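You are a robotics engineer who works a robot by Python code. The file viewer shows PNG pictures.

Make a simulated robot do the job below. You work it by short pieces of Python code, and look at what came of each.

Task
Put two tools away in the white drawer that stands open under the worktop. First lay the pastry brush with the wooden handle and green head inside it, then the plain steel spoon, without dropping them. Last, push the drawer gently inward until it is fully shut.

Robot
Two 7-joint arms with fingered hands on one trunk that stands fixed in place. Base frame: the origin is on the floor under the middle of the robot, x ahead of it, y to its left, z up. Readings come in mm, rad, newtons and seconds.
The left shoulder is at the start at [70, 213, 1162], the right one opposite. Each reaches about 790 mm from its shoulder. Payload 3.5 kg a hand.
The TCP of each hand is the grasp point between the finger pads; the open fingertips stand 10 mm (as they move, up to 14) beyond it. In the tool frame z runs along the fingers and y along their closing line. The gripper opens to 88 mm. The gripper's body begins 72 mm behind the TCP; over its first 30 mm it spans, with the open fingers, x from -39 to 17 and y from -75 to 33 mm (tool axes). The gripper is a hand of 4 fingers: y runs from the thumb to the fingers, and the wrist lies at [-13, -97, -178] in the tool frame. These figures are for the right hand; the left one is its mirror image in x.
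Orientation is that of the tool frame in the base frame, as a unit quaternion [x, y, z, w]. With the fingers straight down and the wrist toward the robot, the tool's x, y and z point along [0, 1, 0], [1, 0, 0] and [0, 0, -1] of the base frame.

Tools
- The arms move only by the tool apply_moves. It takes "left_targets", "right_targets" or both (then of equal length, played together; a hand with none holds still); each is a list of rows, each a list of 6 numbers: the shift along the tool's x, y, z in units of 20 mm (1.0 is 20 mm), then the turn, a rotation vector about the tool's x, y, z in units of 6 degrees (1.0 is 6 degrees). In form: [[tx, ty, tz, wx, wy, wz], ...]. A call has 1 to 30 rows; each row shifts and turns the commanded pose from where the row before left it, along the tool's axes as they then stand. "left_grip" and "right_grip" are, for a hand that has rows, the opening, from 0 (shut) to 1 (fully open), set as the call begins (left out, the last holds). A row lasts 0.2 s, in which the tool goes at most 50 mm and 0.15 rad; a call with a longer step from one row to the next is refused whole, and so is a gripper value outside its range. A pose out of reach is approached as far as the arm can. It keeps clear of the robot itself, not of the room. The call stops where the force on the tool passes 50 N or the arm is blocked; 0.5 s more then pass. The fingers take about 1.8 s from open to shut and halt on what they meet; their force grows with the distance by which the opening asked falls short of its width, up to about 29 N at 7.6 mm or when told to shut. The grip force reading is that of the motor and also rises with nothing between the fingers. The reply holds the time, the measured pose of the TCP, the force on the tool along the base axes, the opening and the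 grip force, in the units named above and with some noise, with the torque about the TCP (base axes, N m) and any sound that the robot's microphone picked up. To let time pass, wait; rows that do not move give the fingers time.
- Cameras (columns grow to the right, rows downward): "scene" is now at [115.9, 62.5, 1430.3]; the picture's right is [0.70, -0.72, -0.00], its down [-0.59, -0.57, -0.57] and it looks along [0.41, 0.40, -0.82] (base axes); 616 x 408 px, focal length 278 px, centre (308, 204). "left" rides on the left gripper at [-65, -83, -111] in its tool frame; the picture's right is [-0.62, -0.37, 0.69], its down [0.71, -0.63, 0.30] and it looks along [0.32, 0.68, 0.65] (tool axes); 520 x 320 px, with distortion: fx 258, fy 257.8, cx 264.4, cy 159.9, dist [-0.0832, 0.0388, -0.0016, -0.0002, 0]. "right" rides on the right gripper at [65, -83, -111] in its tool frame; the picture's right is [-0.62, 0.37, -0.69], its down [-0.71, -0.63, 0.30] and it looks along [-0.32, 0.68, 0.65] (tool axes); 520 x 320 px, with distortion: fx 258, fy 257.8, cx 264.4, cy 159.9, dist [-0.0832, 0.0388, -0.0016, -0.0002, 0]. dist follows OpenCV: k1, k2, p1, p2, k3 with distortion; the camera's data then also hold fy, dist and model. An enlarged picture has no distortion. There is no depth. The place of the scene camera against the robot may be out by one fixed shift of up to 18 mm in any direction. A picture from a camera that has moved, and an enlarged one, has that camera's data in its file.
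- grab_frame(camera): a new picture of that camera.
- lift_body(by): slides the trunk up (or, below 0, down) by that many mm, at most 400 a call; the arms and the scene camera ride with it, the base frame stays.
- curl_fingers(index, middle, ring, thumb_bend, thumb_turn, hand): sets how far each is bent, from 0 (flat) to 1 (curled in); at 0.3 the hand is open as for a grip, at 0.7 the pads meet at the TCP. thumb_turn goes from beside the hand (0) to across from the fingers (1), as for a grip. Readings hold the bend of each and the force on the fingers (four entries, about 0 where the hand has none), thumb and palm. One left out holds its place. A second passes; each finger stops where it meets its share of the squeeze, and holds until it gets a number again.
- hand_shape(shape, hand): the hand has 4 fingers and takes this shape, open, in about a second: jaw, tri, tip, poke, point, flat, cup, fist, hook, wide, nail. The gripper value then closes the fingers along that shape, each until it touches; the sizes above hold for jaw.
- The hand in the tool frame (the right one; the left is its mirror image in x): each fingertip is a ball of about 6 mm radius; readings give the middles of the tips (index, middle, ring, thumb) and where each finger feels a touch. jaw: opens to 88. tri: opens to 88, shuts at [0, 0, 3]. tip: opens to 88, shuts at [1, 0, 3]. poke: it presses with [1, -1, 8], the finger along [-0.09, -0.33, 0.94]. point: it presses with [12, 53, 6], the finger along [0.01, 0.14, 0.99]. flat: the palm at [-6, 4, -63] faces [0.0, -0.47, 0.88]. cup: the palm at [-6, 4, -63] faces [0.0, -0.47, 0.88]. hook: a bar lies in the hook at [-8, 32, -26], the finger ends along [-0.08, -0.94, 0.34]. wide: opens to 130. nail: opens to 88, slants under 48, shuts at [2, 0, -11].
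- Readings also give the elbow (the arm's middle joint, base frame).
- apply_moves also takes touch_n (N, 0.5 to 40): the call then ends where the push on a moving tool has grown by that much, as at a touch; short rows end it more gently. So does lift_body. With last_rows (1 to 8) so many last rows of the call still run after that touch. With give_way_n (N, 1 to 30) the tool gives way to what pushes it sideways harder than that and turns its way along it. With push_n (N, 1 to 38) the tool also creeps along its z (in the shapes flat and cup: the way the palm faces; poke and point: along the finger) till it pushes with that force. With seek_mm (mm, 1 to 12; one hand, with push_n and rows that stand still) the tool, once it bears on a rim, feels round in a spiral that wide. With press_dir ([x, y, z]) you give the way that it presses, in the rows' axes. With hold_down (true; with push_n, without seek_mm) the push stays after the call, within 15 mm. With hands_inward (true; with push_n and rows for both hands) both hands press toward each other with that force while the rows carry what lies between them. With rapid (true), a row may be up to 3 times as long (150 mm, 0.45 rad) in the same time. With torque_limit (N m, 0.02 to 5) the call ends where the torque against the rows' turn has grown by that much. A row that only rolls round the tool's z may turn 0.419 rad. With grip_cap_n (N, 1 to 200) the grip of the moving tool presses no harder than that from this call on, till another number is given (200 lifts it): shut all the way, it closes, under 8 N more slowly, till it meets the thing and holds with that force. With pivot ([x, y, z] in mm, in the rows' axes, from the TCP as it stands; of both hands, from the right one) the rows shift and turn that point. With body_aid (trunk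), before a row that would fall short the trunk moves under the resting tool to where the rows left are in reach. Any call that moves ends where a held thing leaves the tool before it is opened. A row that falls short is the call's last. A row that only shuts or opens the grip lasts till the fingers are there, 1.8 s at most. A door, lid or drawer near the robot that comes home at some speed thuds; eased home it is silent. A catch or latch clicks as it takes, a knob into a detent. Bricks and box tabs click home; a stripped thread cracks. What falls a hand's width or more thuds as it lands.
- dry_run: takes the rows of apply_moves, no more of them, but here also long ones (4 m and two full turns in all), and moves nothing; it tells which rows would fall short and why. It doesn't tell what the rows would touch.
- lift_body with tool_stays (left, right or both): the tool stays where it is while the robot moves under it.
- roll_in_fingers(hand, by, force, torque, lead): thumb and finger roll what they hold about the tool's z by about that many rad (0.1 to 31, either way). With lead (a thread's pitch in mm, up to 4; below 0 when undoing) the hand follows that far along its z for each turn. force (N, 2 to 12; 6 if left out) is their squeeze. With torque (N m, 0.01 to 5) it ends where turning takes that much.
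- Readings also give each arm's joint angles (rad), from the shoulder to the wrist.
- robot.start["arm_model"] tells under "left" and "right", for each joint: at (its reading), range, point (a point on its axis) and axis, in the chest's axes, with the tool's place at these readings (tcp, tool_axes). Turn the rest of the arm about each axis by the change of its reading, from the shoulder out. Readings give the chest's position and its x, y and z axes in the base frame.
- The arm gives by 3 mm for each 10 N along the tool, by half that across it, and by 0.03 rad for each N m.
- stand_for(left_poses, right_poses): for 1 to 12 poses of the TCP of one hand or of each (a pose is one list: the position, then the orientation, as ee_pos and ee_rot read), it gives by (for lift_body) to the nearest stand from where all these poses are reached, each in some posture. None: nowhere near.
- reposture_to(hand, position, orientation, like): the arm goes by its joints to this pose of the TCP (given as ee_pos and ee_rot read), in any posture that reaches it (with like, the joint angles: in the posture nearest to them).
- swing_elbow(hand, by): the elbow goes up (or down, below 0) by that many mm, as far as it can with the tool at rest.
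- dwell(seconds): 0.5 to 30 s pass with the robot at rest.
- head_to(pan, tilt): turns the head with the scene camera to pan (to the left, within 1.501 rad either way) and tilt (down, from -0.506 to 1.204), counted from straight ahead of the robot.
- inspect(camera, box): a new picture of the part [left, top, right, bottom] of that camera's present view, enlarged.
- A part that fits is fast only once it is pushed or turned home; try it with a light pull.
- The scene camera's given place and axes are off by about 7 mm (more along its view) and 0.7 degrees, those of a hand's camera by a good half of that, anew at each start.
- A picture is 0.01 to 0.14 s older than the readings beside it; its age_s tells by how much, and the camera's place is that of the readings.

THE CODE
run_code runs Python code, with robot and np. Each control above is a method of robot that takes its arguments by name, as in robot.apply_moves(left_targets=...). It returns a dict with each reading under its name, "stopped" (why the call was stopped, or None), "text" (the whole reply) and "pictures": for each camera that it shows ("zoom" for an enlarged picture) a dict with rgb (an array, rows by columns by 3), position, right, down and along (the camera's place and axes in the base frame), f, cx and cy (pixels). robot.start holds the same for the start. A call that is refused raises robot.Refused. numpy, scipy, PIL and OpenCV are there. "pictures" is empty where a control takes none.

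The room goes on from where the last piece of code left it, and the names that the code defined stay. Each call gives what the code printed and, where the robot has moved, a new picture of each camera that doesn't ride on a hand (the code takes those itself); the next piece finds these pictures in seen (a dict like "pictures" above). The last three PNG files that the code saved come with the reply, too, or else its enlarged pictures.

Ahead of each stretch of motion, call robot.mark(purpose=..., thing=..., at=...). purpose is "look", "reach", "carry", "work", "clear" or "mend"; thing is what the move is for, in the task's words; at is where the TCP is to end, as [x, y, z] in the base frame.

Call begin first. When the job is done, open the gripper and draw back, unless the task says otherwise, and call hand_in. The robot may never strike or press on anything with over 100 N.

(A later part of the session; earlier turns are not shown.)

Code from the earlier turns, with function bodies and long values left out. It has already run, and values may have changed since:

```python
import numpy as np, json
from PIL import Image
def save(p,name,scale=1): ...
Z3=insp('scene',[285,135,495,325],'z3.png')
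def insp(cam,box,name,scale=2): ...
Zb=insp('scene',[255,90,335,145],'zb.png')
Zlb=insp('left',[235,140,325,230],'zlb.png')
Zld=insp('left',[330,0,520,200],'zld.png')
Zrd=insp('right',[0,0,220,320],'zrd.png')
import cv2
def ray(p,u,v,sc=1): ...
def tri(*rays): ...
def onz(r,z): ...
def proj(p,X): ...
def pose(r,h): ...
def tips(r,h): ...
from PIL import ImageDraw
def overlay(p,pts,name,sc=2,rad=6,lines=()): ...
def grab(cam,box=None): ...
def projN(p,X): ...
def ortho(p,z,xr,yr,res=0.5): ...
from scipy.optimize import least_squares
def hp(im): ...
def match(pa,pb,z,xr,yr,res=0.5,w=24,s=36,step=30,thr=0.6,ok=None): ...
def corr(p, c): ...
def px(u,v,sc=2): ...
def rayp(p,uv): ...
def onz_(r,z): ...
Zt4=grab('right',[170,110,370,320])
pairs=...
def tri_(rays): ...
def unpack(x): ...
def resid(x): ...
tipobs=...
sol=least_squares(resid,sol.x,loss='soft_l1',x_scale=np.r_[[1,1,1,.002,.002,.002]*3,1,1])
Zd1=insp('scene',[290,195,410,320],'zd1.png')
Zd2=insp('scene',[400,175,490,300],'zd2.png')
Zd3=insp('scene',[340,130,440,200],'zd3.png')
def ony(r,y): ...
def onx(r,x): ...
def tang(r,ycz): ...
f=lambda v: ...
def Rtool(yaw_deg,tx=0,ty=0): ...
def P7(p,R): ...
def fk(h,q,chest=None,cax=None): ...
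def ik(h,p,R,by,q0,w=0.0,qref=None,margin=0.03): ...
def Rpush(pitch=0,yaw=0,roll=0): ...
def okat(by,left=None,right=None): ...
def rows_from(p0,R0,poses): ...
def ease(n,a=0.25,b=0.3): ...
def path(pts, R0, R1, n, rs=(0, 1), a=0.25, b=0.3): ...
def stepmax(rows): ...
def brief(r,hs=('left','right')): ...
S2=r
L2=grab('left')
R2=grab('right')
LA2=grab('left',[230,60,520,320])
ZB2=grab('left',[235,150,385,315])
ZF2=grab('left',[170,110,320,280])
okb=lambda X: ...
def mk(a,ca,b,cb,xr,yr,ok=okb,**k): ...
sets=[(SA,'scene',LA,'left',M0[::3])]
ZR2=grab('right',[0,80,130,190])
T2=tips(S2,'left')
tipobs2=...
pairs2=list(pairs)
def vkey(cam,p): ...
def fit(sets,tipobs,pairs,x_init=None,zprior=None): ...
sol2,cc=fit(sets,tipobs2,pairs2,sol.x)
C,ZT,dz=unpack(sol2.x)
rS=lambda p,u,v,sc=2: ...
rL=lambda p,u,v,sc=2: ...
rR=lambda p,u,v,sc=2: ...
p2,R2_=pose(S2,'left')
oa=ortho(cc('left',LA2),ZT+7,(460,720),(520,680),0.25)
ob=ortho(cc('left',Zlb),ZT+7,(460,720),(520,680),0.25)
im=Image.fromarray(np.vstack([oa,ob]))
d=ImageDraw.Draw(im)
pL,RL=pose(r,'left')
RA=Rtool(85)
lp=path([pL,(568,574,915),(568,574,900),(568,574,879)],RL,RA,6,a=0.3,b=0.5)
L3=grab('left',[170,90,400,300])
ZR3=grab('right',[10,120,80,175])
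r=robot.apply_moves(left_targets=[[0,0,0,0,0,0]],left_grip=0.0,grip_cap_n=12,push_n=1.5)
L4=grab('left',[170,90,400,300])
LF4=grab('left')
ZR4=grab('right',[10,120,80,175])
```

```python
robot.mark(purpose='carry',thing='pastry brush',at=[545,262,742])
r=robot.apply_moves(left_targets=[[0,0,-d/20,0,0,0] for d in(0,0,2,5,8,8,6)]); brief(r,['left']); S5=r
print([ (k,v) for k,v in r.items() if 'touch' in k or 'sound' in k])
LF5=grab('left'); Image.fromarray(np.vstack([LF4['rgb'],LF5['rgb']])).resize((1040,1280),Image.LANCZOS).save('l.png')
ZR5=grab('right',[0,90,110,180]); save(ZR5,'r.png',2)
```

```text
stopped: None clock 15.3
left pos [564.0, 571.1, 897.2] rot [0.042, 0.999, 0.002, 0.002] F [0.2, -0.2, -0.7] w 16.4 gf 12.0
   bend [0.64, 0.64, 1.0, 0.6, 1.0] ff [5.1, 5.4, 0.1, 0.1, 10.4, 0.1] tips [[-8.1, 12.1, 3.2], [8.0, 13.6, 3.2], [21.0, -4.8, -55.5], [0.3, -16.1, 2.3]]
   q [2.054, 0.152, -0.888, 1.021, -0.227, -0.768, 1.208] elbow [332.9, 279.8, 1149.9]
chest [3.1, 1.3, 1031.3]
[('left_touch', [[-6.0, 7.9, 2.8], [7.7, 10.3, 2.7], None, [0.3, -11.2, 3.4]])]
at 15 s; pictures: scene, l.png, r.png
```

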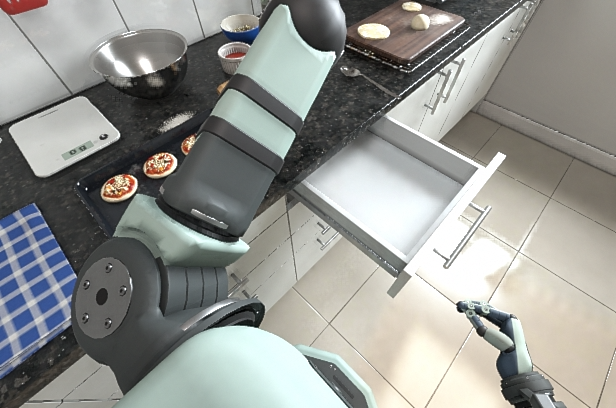

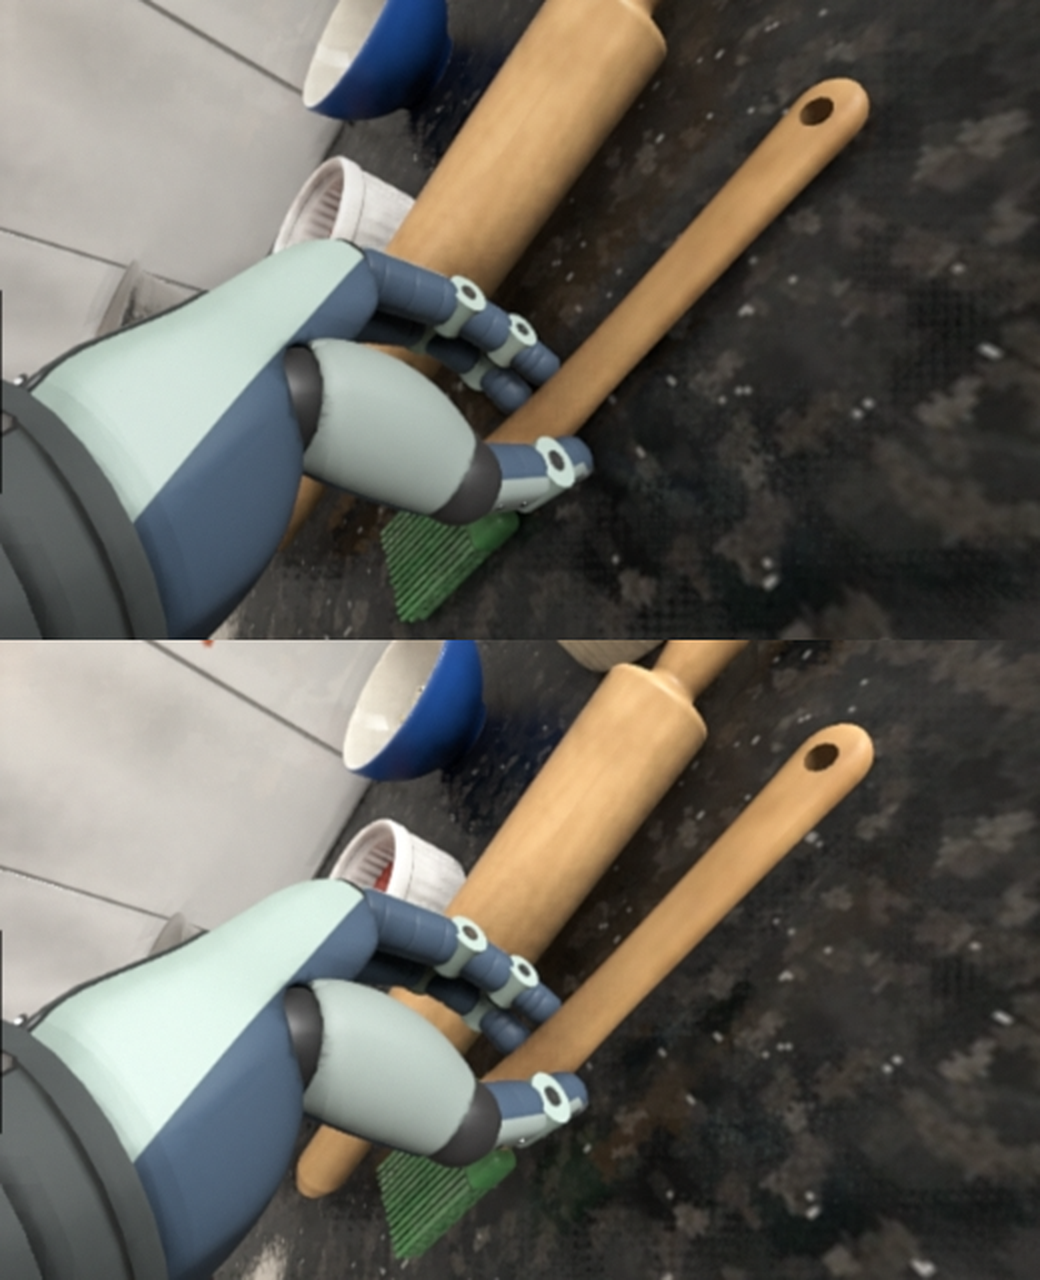

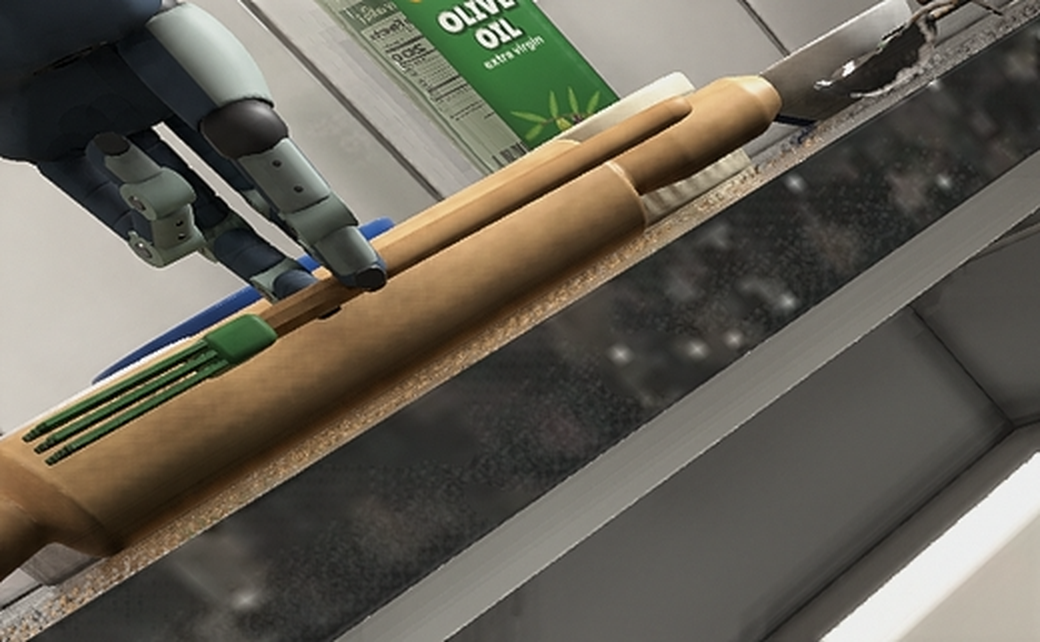

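```python
sol2,cc=fit(sets,tipobs2,pairs2,sol2.x,zprior=(861.0,0.7)); C,ZT,dz=unpack(sol2.x)
X,_=tri(rS(Z3,424,168,1),rL(Zld,734,15),rR(Zrd,284,345)); print('inner bottom far front',X,_)
Xt,_=tri(rS(Zd2,684,165),rR(Zt4,177,154)); print('inner top',Xt,_)
print('inner top near front',onz(rS(Zd1,881,552),Xt[2]),'edge',onz(rS(Zd3,0,575),ZT))
print('panel near top outer corner',tri(rS(Zd1,905,675),rR(R2,163,431)),'far',tri(rS(Zd2,832,104),rR(R2,564,72)),'near bottom',tri(rS(Zd1,820,773),rR(R2,404,637)))
print('handle near end',tri(rS(Zd2,480,738),rR(R2,492,367)))
pL,RL=pose(r,'left'); RB=Rtool(90)
lp=path([pL,(560,540,945),(535,330,950),(528,225,950),(528,262,880),(528,262,830),(528,262,760)],RL,RB,19,rs=(0,0.6),a=0.2,b=0.4)
print(np.array([p for p,_ in lp]).round(0).T)
lr=rows_from(pL,RL,lp); print(stepmax(lr)); print(robot.dry_run(left_targets=lr)['text'])
q=np.array(r['left_joint angles'])
for p_,R_ in lp:
    q,e,pts=ik('left',p_,R_,-129,q)
print(q.round(2),pts.round(0))
```

```text
{'scene': array([ 5.27,  7.15,  7.97, -0.24, -0.55,  0.33]), 'left': array([ 2.73, -1.05, -6.48, -0.15,  0.15,  0.4 ]), 'right': array([-2.57, -3.82,  4.53,  0.15,  0.05,  0.03])} z 861.0611008994532 dz 0.38600470275213405 cost 27.029402836036006 625
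[[ 0.09 -0.02  0.12 -0.01 -0.01  0.02]
 [ 0.31  0.35 -0.37  0.02 -0.01 -0.02]
 [-0.07  0.04 -0.09  0.   -0.   -0.01]
 [-0.35 -0.06  0.29 -0.06  0.01  0.02]
 [ 0.14 -0.34 -0.09  0.02  0.01  0.02]
 [-0.14 -0.03  0.12 -0.01 -0.   -0.01]
 [ 0.04 -0.1   0.02  0.02  0.01  0.02]]
sd z 0.660071893647791
inner bottom far front [696.9  81.1 734.3] [0.7, 0.7, 0.7]
inner top [699.6  78.3 800.9] [0.1, 0.1]
inner top near front [396.7  77.9 800.9] edge [494.6 327.6 861.1]
panel near top outer corner (array([357.3,  48.4, 824.9]), [0.3, 0.3]) far (array([747.7,  50. , 822.4]), [1.2, 1.2]) near bottom (array([356.7,  48.5, 693.7]), [0.5, 0.5])
handle near end (array([453.5,  10.5, 757.1]), [0.9, 0.9])
[[563. 562. 559. 555. 552. 549. 545. 542. 539. 535. 532. 530. 529. 528. 528. 528. 528. 528. 528.]
 [567. 552. 527. 498. 468. 438. 407. 377. 347. 317. 289. 269. 261. 260. 261. 262. 262. 262. 262.]
 [902. 912. 921. 928. 933. 936. 937. 936. 933. 926. 913. 891. 862. 835. 810. 789. 774. 764. 760.]]
(np.float64(30.6), np.float64(0.009))
every row is in reach
left fingertips at the last pose, as now bent (base frame): [[537.0, 275.0, 758.0], [521.0, 276.0, 758.0], [509.0, 259.0, 816.0], [529.0, 247.0, 759.0]]
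[ 2.11 -0.29 -0.03  1.54  0.58 -0.63  1.46] [[  71.  146. 1032.]
 [  71.  213. 1032.]
 [ 144.  188. 1075.]
 [ 329.  131. 1152.]
 [ 473.  126.  982.]
 [ 515.  165.  938.]
 [ 515.  198.  894.]]
at 15 s; pictures: scene
```

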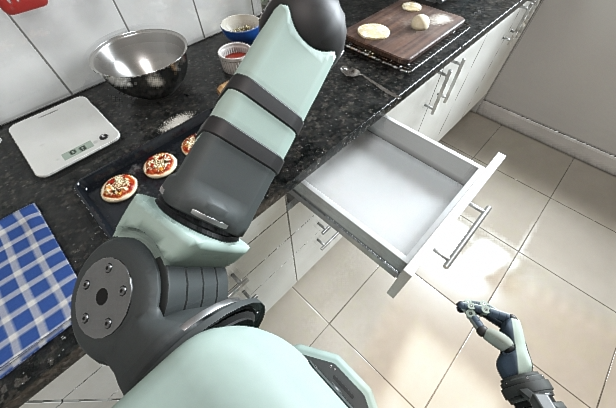

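```python
robot.mark(purpose='carry',thing='pastry brush',at=[528,262,744])
r=robot.apply_moves(left_targets=lr); brief(r,['left']); S6=r
print([ (k,v) for k,v in r.items() if 'touch' in k or 'sound' in k])
LF6=grab('left'); save(LF6,'l.png',2); RF6=grab('right'); save(RF6,'r.png',2)
```

```text
stopped: stopped in row 7 (left hand): the held thing left the tool; the commanded pose is now the measured one clock 18.0
left pos [554.2, 469.8, 932.0] rot [0.025, 1.0, -0.002, -0.001] F [0.6, 0.4, -0.8] w 2.1 gf 0.1
   bend [0.69, 0.7, 0.96, 0.68, 1.0] ff [0.1, 0.0, 0.0, 0.0, 0.0, 0.1] tips [[-6.5, 7.0, 3.8], [7.1, 7.0, 2.9], [21.2, -5.9, -47.1], [0.0, -8.8, 3.1]]
   q [2.344, 0.131, -0.206, 1.253, 0.777, -0.714, 0.66] elbow [300.0, 257.5, 1215.0]
chest [3.1, 1.5, 1028.6]
[]
at 18 s; pictures: scene, l.png, r.png
```

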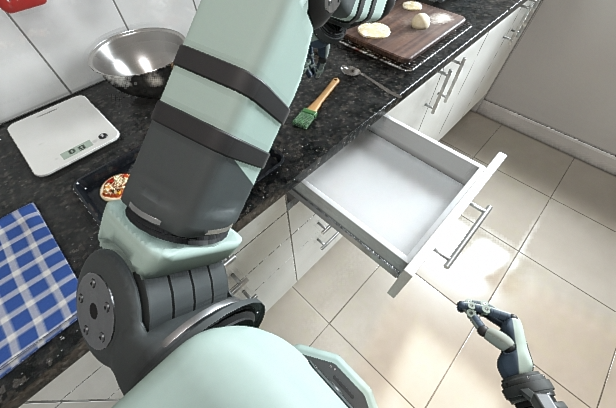

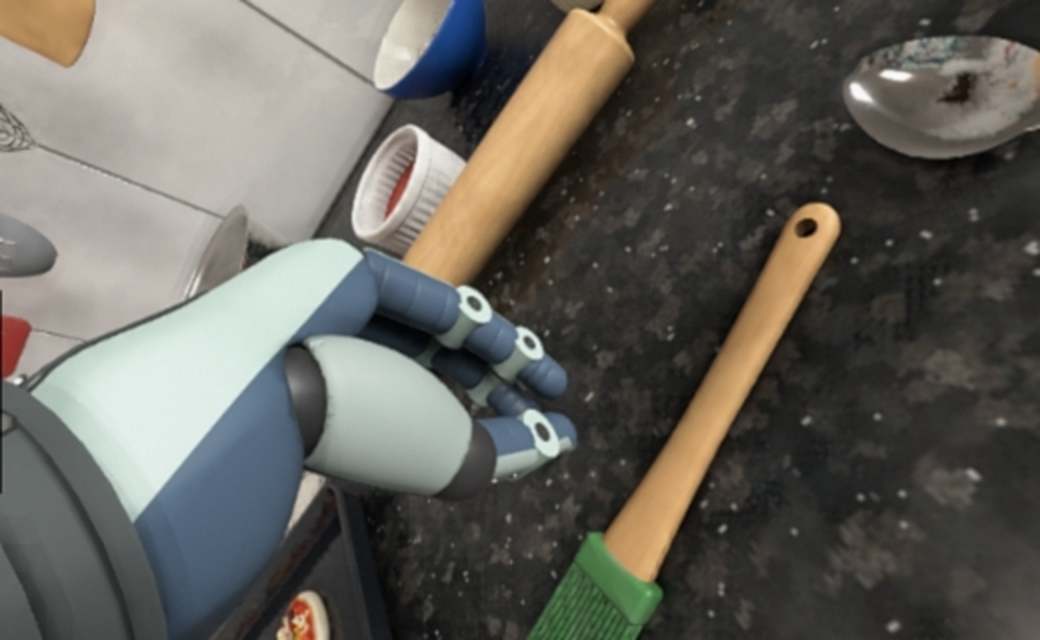

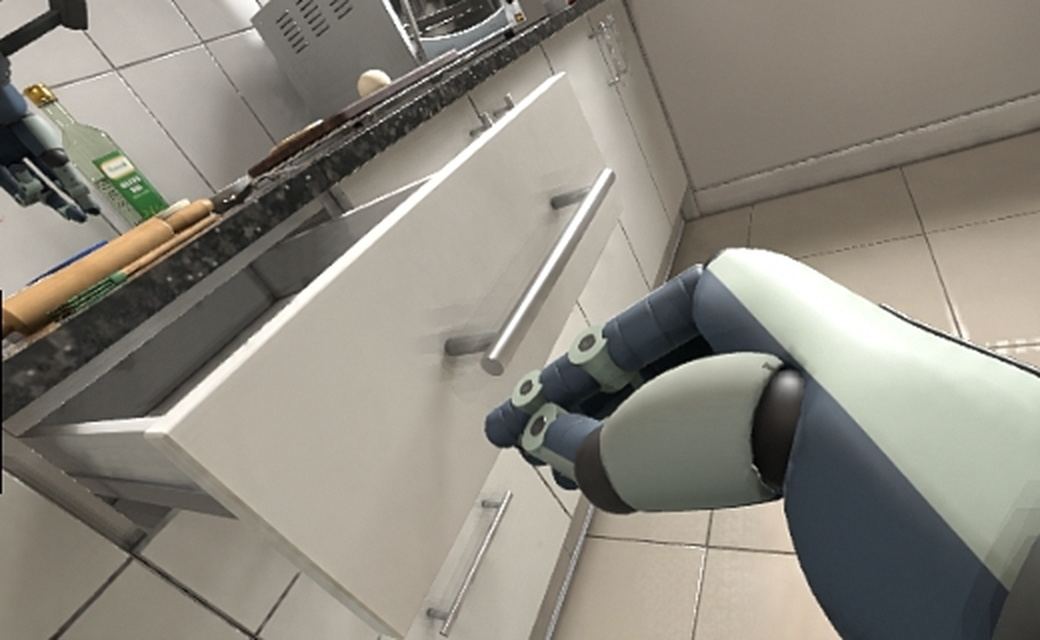

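```python
print(r['text'][-400:])
LA6=grab('left',[240,10,520,320]); SA6=grab('scene',[280,55,410,145]); save(SA6,'s.png',2)
def grid(views,z,xr,yr,name,res=0.25,st=20,horiz=False):
    ims=[]
    for p in views:
        im=Image.fromarray(ortho(p,z,xr,yr,res)); d=ImageDraw.Draw(im,'RGBA')
        for x in range(xr[0],xr[1],st): d.line([((x-xr[0])/res,0),((x-xr[0])/res,im.height)],fill=(0,120,255,150)); d.text(((x-xr[0])/res+2,2),str(x),fill=(255,255,0))
        for y in range(yr[0],yr[1],st): d.line([(0,(yr[1]-y)/res),(im.width,(yr[1]-y)/res)],fill=(0,120,255,150)); d.text((2,(yr[1]-y)/res-12),str(y),fill=(255,255,0))
        ims.append(np.array(im))
    Image.fromarray(np.hstack(ims) if horiz else np.vstack(ims)).save(name)
grid([cc('left',LA6),cc('scene',SA6)],ZT+7,(440,740),(400,560),'o.png')
ZR6=grab('right',[15,110,115,175]); save(ZR6,'r.png',2)
```

```text
]
right_elbow: [244.2, -441.9, 967.8]
left joints allow a turn about the tool's z of: [2.443, -0.873]
trunk travel left (down, up): [-593.0, 247.0]
chest position: [3.1, 1.5, 1028.6]
chest axes: [[1.0, 0.0001, -0.0037], [-0.0001, 1.0, -0.0019], [0.0037, 0.0019, 1.0]]
head pan, tilt: [0.77, 0.965]
stopped in row 7 (left hand): the held thing left the tool; the commanded pose is now the measured one
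at 18 s; pictures: s.png, o.png, r.png
```

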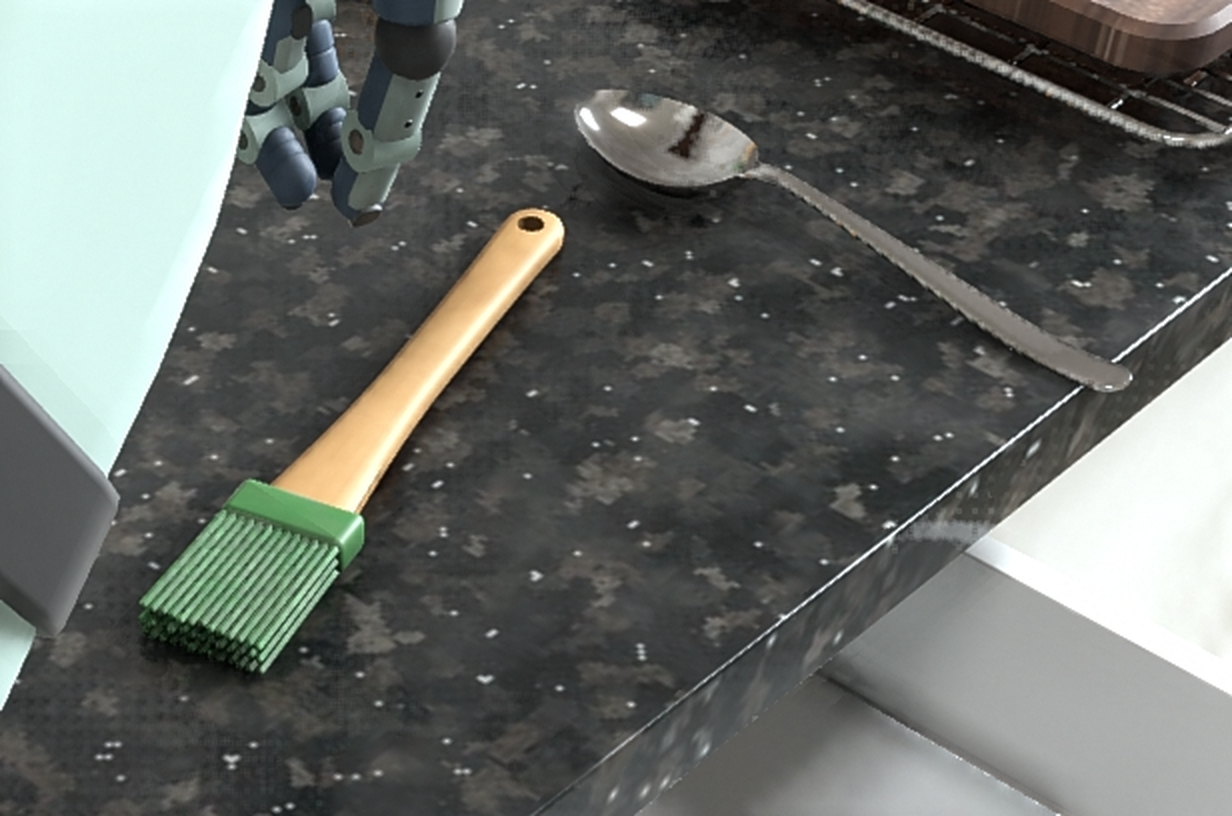

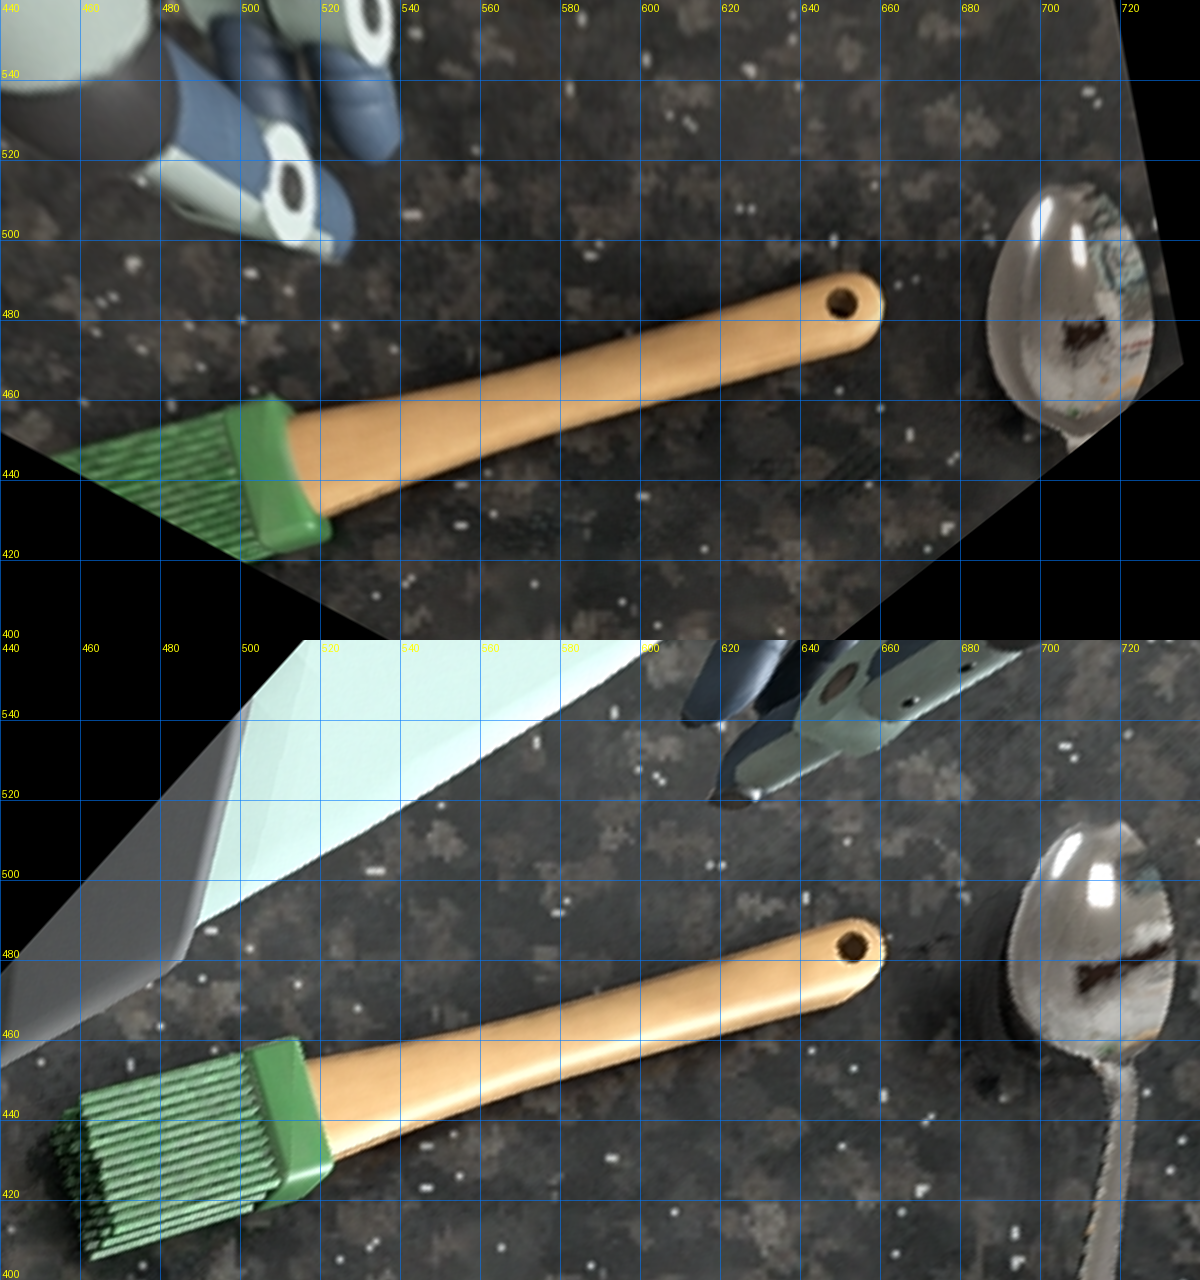

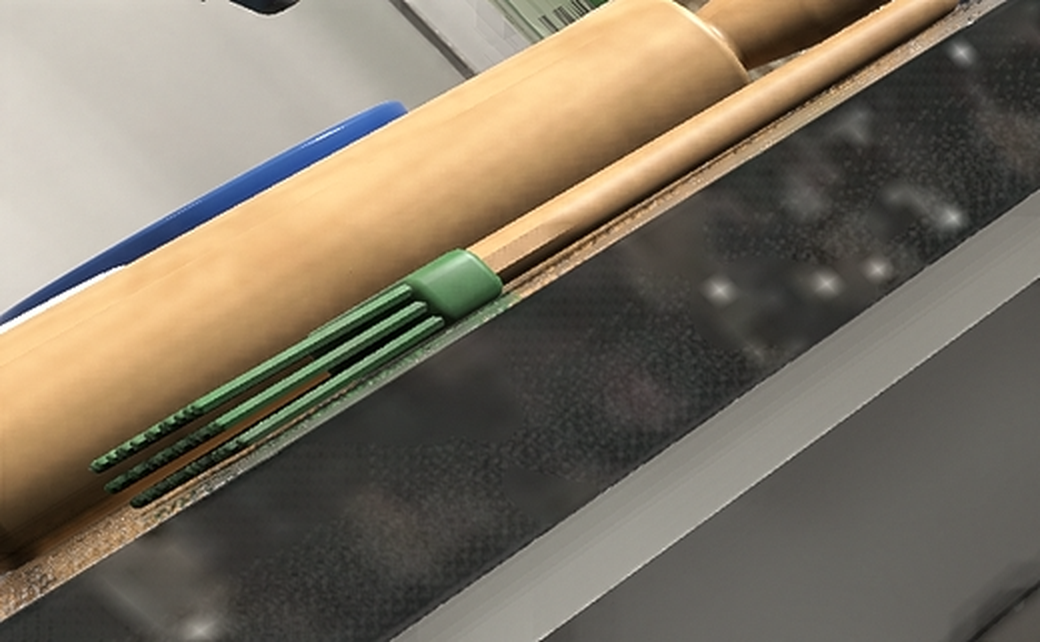

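```python
robot.mark(purpose='mend',thing='pastry brush',at=[539,450,866])
r=robot.hand_shape(shape='nail',hand='left'); brief(r,['left'])
pL,RL=pose(r,'left'); RA=Rtool(106.5)
lp=path([pL,(540,451,925),(539.5,450,890)],RL,RA,7,a=0.3,b=0.5)
lr=rows_from(pL,RL,lp); print(stepmax(lr)); t=robot.dry_run(left_targets=lr)['text']; print(t)
if t.startswith('every'):
    r=robot.apply_moves(left_targets=lr,left_grip=0.38); brief(r,['left']); S7=r
    L7=grab('left',[150,90,400,320]); overlay(corr(L7,C['left']),tips(r,'left')[[0,1,3]],'l.png')
    u=proj(corr(grab('scene'),C['scene']),r['left_ee_pos']); SA7=grab('scene',[int(u[0]-40),int(u[1]-35),int(u[0]+40),int(u[1]+25)]); overlay(corr(SA7,C['scene']),tips(r,'left')[[0,1,3]],'s.png')
    ZR7=grab('right',[0,100,100,175]); save(ZR7,'r.png',2)
```

```text
stopped: None clock 18.9
left pos [554.6, 467.6, 935.5] rot [0.025, 1.0, -0.001, -0.001] F [-0.5, -1.2, 0.4] w 82.3 gf 0.0
   bend [0.32, 0.92, 0.95, 0.32, 0.97] ff [0.0, 0.0, 0.1, 0.0, 0.0, 0.0] tips [[-1.6, 47.0, 3.0], [6.9, -4.4, -37.8], [21.2, -5.9, -47.1], [-0.3, -47.8, 2.3]]
   q [2.344, 0.133, -0.208, 1.25, 0.777, -0.716, 0.658] elbow [300.0, 257.5, 1215.0]
chest [4.1, 0.3, 1028.6]
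(np.float64(10.7), np.float64(0.067))
every row is in reach
left fingertips at the last pose, as now bent (base frame): [[528.0, 497.0, 886.0], [533.0, 446.0, 927.0], [520.0, 440.0, 936.0], [552.0, 406.0, 887.0]]
stopped: None clock 20.8
left pos [539.7, 450.9, 889.9] rot [-0.142, 0.99, 0.002, 0.0] F [0.7, 0.1, 0.4] w 34.5 gf 0.1
   bend [0.64, 0.93, 0.95, 0.42, 1.0] ff [0.1, 0.0, 0.0, 0.1, 0.1, 0.0] tips [[-0.7, 21.6, -9.1], [8.7, -2.8, -39.8], [21.2, -5.9, -47.1], [-0.6, -24.0, -12.1]]
   q [2.187, 0.093, -0.173, 1.162, 0.939, -0.859, 0.897] elbow [323.5, 243.4, 1177.4]
chest [4.3, 0.3, 1028.6]
at 21 s; pictures: scene, l.png, s.png, r.png
```

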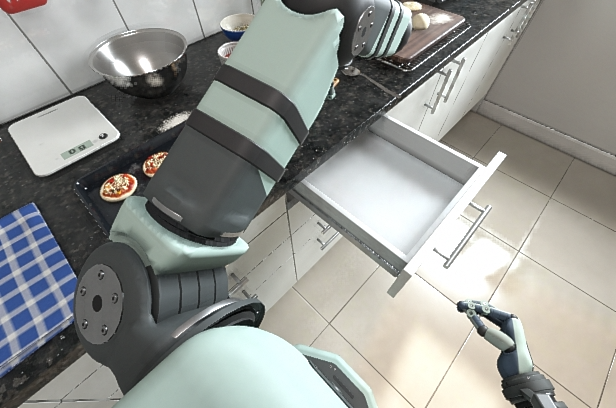

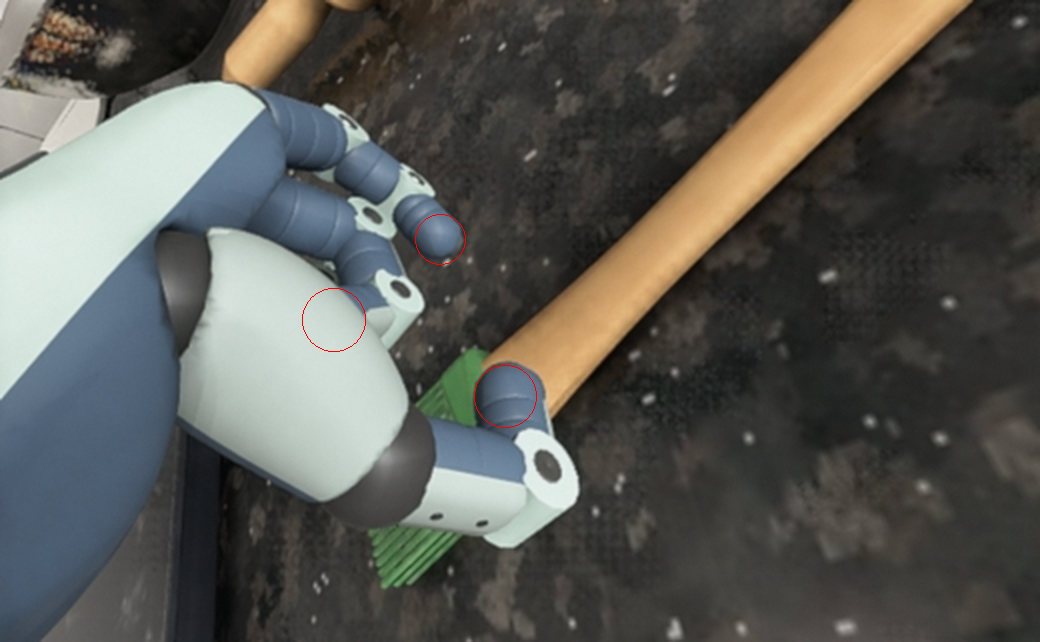

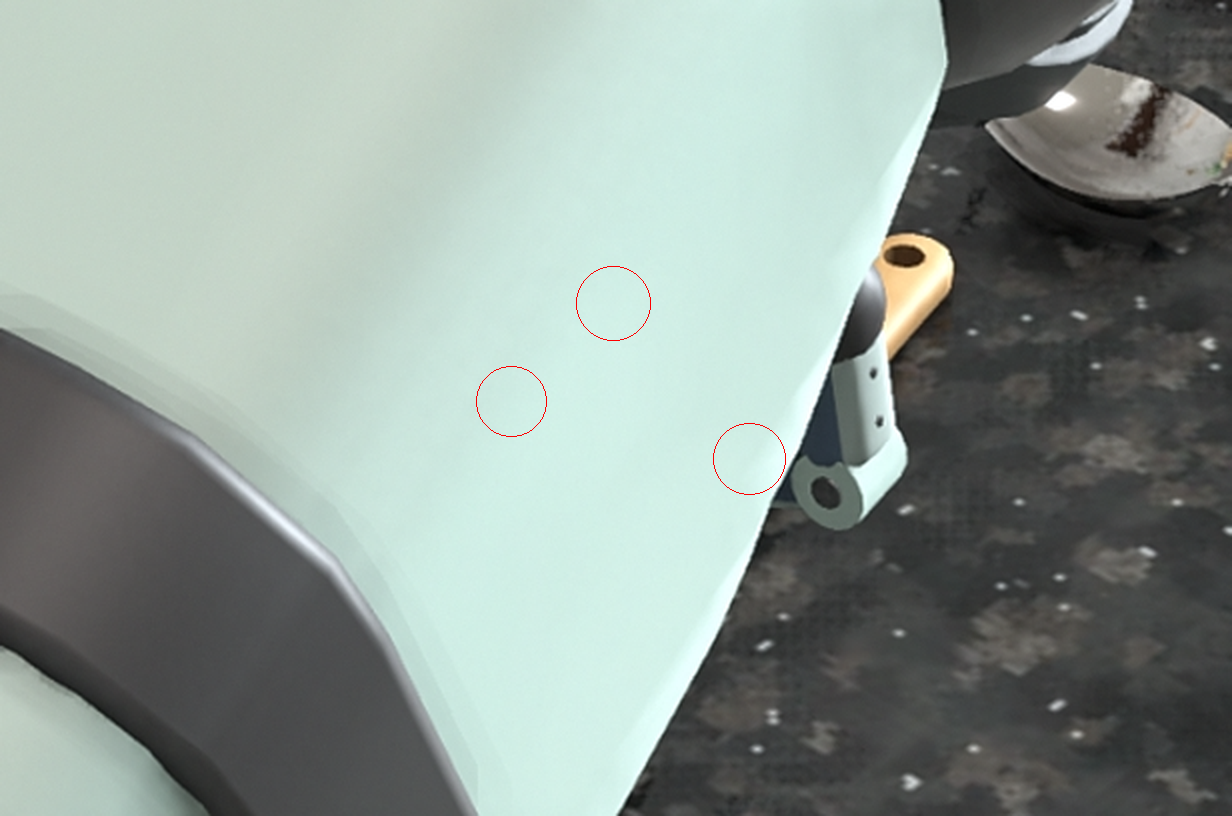

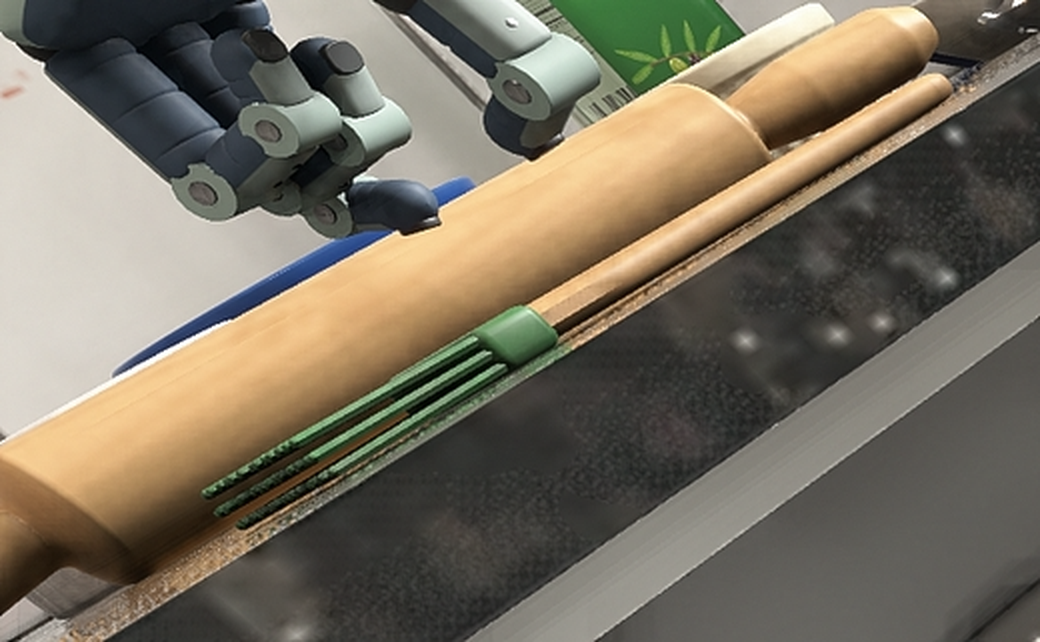

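```python
ZN=grab('right',[25,100,65,130]); overlay(corr(ZN,C['right']),tips(r,'left')[[0,3]],'r.png')
ZNl=grab('left',[225,145,305,260]); save(ZNl,'l.png',2)
p7,R7=pose(r,'left')
def tool_ortho(p,pos,R,z,xr,yr,res=0.15):
    xs=np.arange(xr[0],xr[1],res); ys=np.arange(yr[1],yr[0],-res); X,Y=np.meshgrid(xs,ys)
    ex=-R[:,0].copy();ex[2]=0;ex/=np.linalg.norm(ex); ey=np.cross([0,0,1],ex)
    P=np.array([pos[0],pos[1],z])+X[...,None]*ex+Y[...,None]*ey
    u,v=projN(p,P); im=Image.fromarray(cv2.remap(np.asarray(p['rgb']).astype(np.uint8),u.astype(np.float32),v.astype(np.float32),cv2.INTER_CUBIC))
    d=ImageDraw.Draw(im,'RGBA')
    for x in range(xr[0],xr[1],10): d.line([((x-xr[0])/res,0),((x-xr[0])/res,im.height)],fill=(255,0,0,200) if x==0 else(0,120,255,130)); d.text(((x-xr[0])/res+2,2),str(x),fill=(255,255,0))
    for y in range(yr[0],yr[1],10): d.line([(0,(yr[1]-y)/res),(im.width,(yr[1]-y)/res)],fill=(255,0,0,200) if y==0 else(0,120,255,130)); d.text((2,(yr[1]-y)/res-12),str(y),fill=(255,255,0))
    return im
tool_ortho(corr(grab('left',[200,20,470,320]),C['left']),p7,R7,ZT+6.5,(-50,130),(-40,40)).save('o.png')
```

```text
at 21 s; pictures: r.png, l.png, o.png
```

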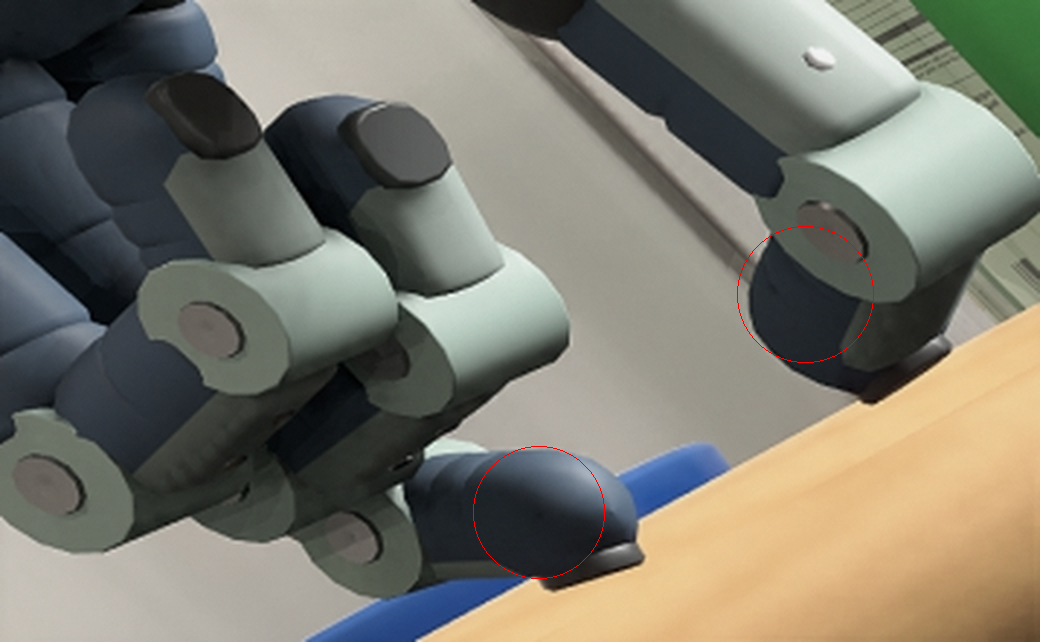

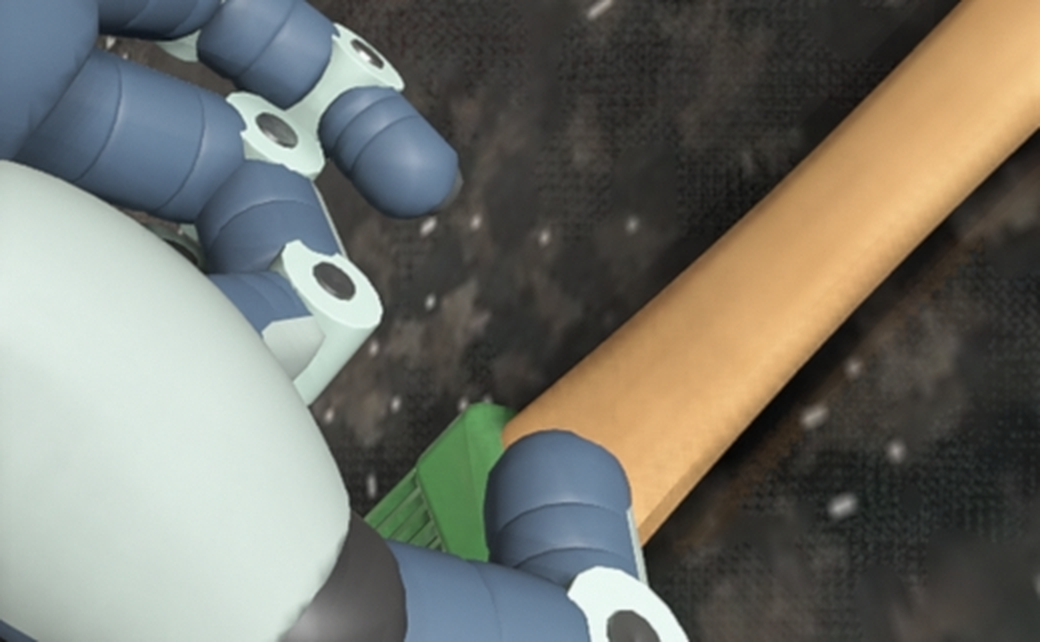

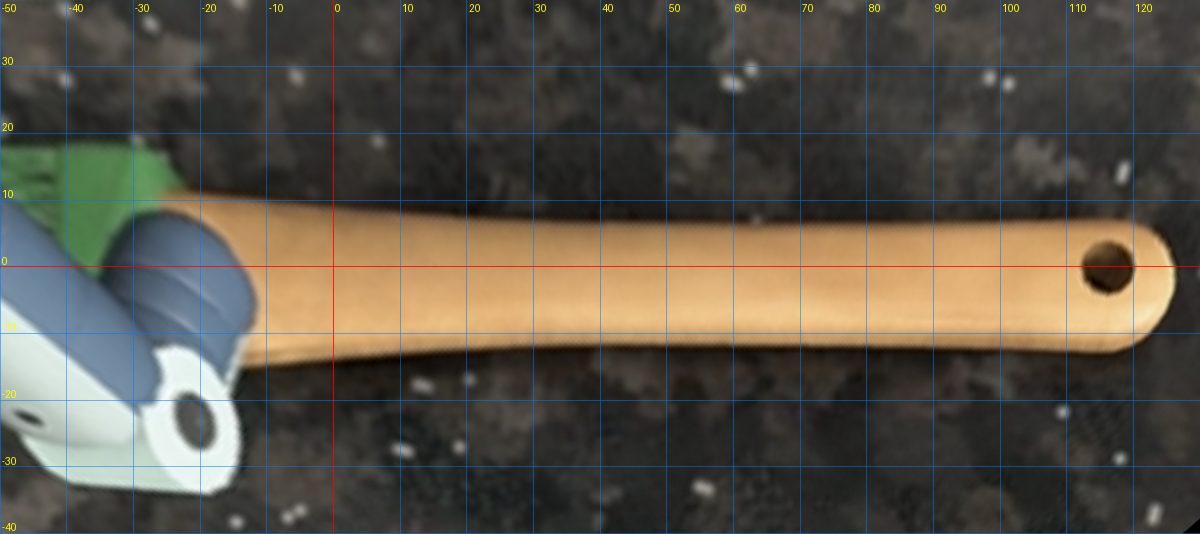

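```python
pL,RL=pose(r,'left')
tgt=pL+RL@np.array([2,-0.8,0]); tgt[2]=864
lp=path([pL,(tgt[0],tgt[1],878),tgt],RL,RA,4,a=0.3,b=0.5)
r=robot.apply_moves(left_targets=rows_from(pL,RL,lp)); brief(r,['left'])
r=robot.apply_moves(left_targets=[[0]*6]*4,push_n=3); brief(r,['left']); print(r.get('left_touch'))
ZN=grab('right',[25,125,75,162]); save(ZN,'r.png',2)
ZNl=grab('left',[205,125,325,260]); save(ZNl,'l.png',2)
```

```text
stopped: None clock 22.1
left pos [537.9, 449.9, 863.7] rot [-0.141, 0.99, -0.001, 0.001] F [-0.4, -0.3, 0.1] w 33.2 gf 0.0
   bend [0.64, 0.93, 0.95, 0.44, 1.0] ff [0.0, 0.1, 0.0, 0.0, 0.0, 0.0] tips [[-0.9, 22.8, -9.4], [7.2, -2.8, -38.9], [21.1, -5.4, -46.0], [-0.3, -23.3, -12.6]]
   q [2.164, 0.12, -0.129, 1.199, 0.927, -0.792, 0.948] elbow [327.8, 252.4, 1170.5]
chest [4.2, 0.3, 1028.6]
stopped: None clock 23.3
left pos [536.3, 449.2, 857.7] rot [-0.141, 0.99, -0.001, 0.001] F [0.0, -0.6, -0.3] w 33.2 gf 0.0
   bend [0.64, 0.93, 0.95, 0.44, 1.0] ff [0.1, 0.0, 0.0, 0.0, 0.1, 0.0] tips [[-0.9, 22.8, -9.4], [7.2, -2.8, -38.9], [21.1, -5.4, -46.0], [-0.3, -23.3, -12.6]]
   q [2.159, 0.126, -0.122, 1.206, 0.925, -0.78, 0.956] elbow [328.7, 254.7, 1170.7]
chest [4.2, 0.3, 1028.6]
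None
at 23 s; pictures: scene, r.png, l.png
```

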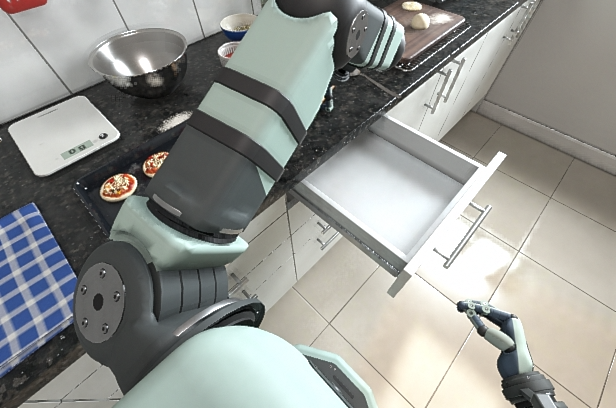

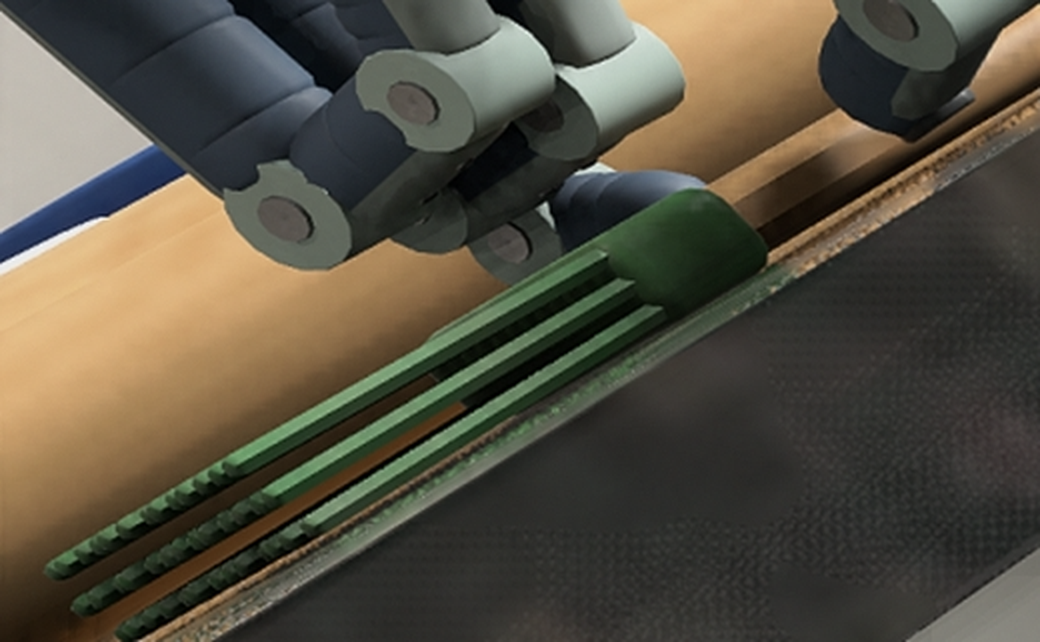

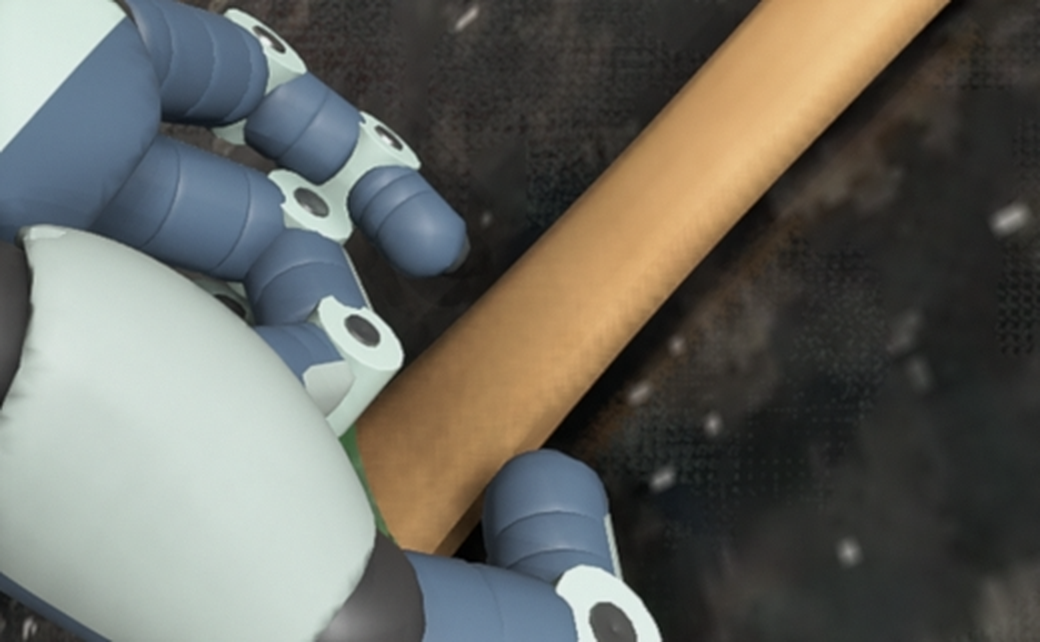

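```python
r=robot.apply_moves(left_targets=[[0]*6]*6,push_n=3); brief(r,['left']); print(r.get('left_touch'))
ZN=grab('right',[45,125,80,152]); save(ZN,'r.png',2)
ZNl=grab('left',[205,125,325,260]); save(ZNl,'l.png',2)
```

```text
stopped: None clock 24.7
left pos [537.1, 450.6, 855.0] rot [-0.141, 0.99, 0.0, 0.002] F [-0.4, 1.7, 3.8] w 33.4 gf 0.0
   bend [0.65, 0.93, 0.95, 0.44, 1.0] ff [3.3, 0.0, 0.0, 0.0, 0.0, 0.1] tips [[-0.5, 22.0, -11.9], [7.2, -2.8, -38.9], [21.1, -5.4, -46.0], [-0.3, -23.3, -12.6]]
   q [2.149, 0.127, -0.12, 1.201, 0.923, -0.773, 0.963] elbow [332.2, 255.7, 1166.2]
chest [3.8, -0.0, 1028.6]
[[-4.1, 20.3, -4.8], None, None, None]
at 25 s; pictures: scene, r.png, l.png
```

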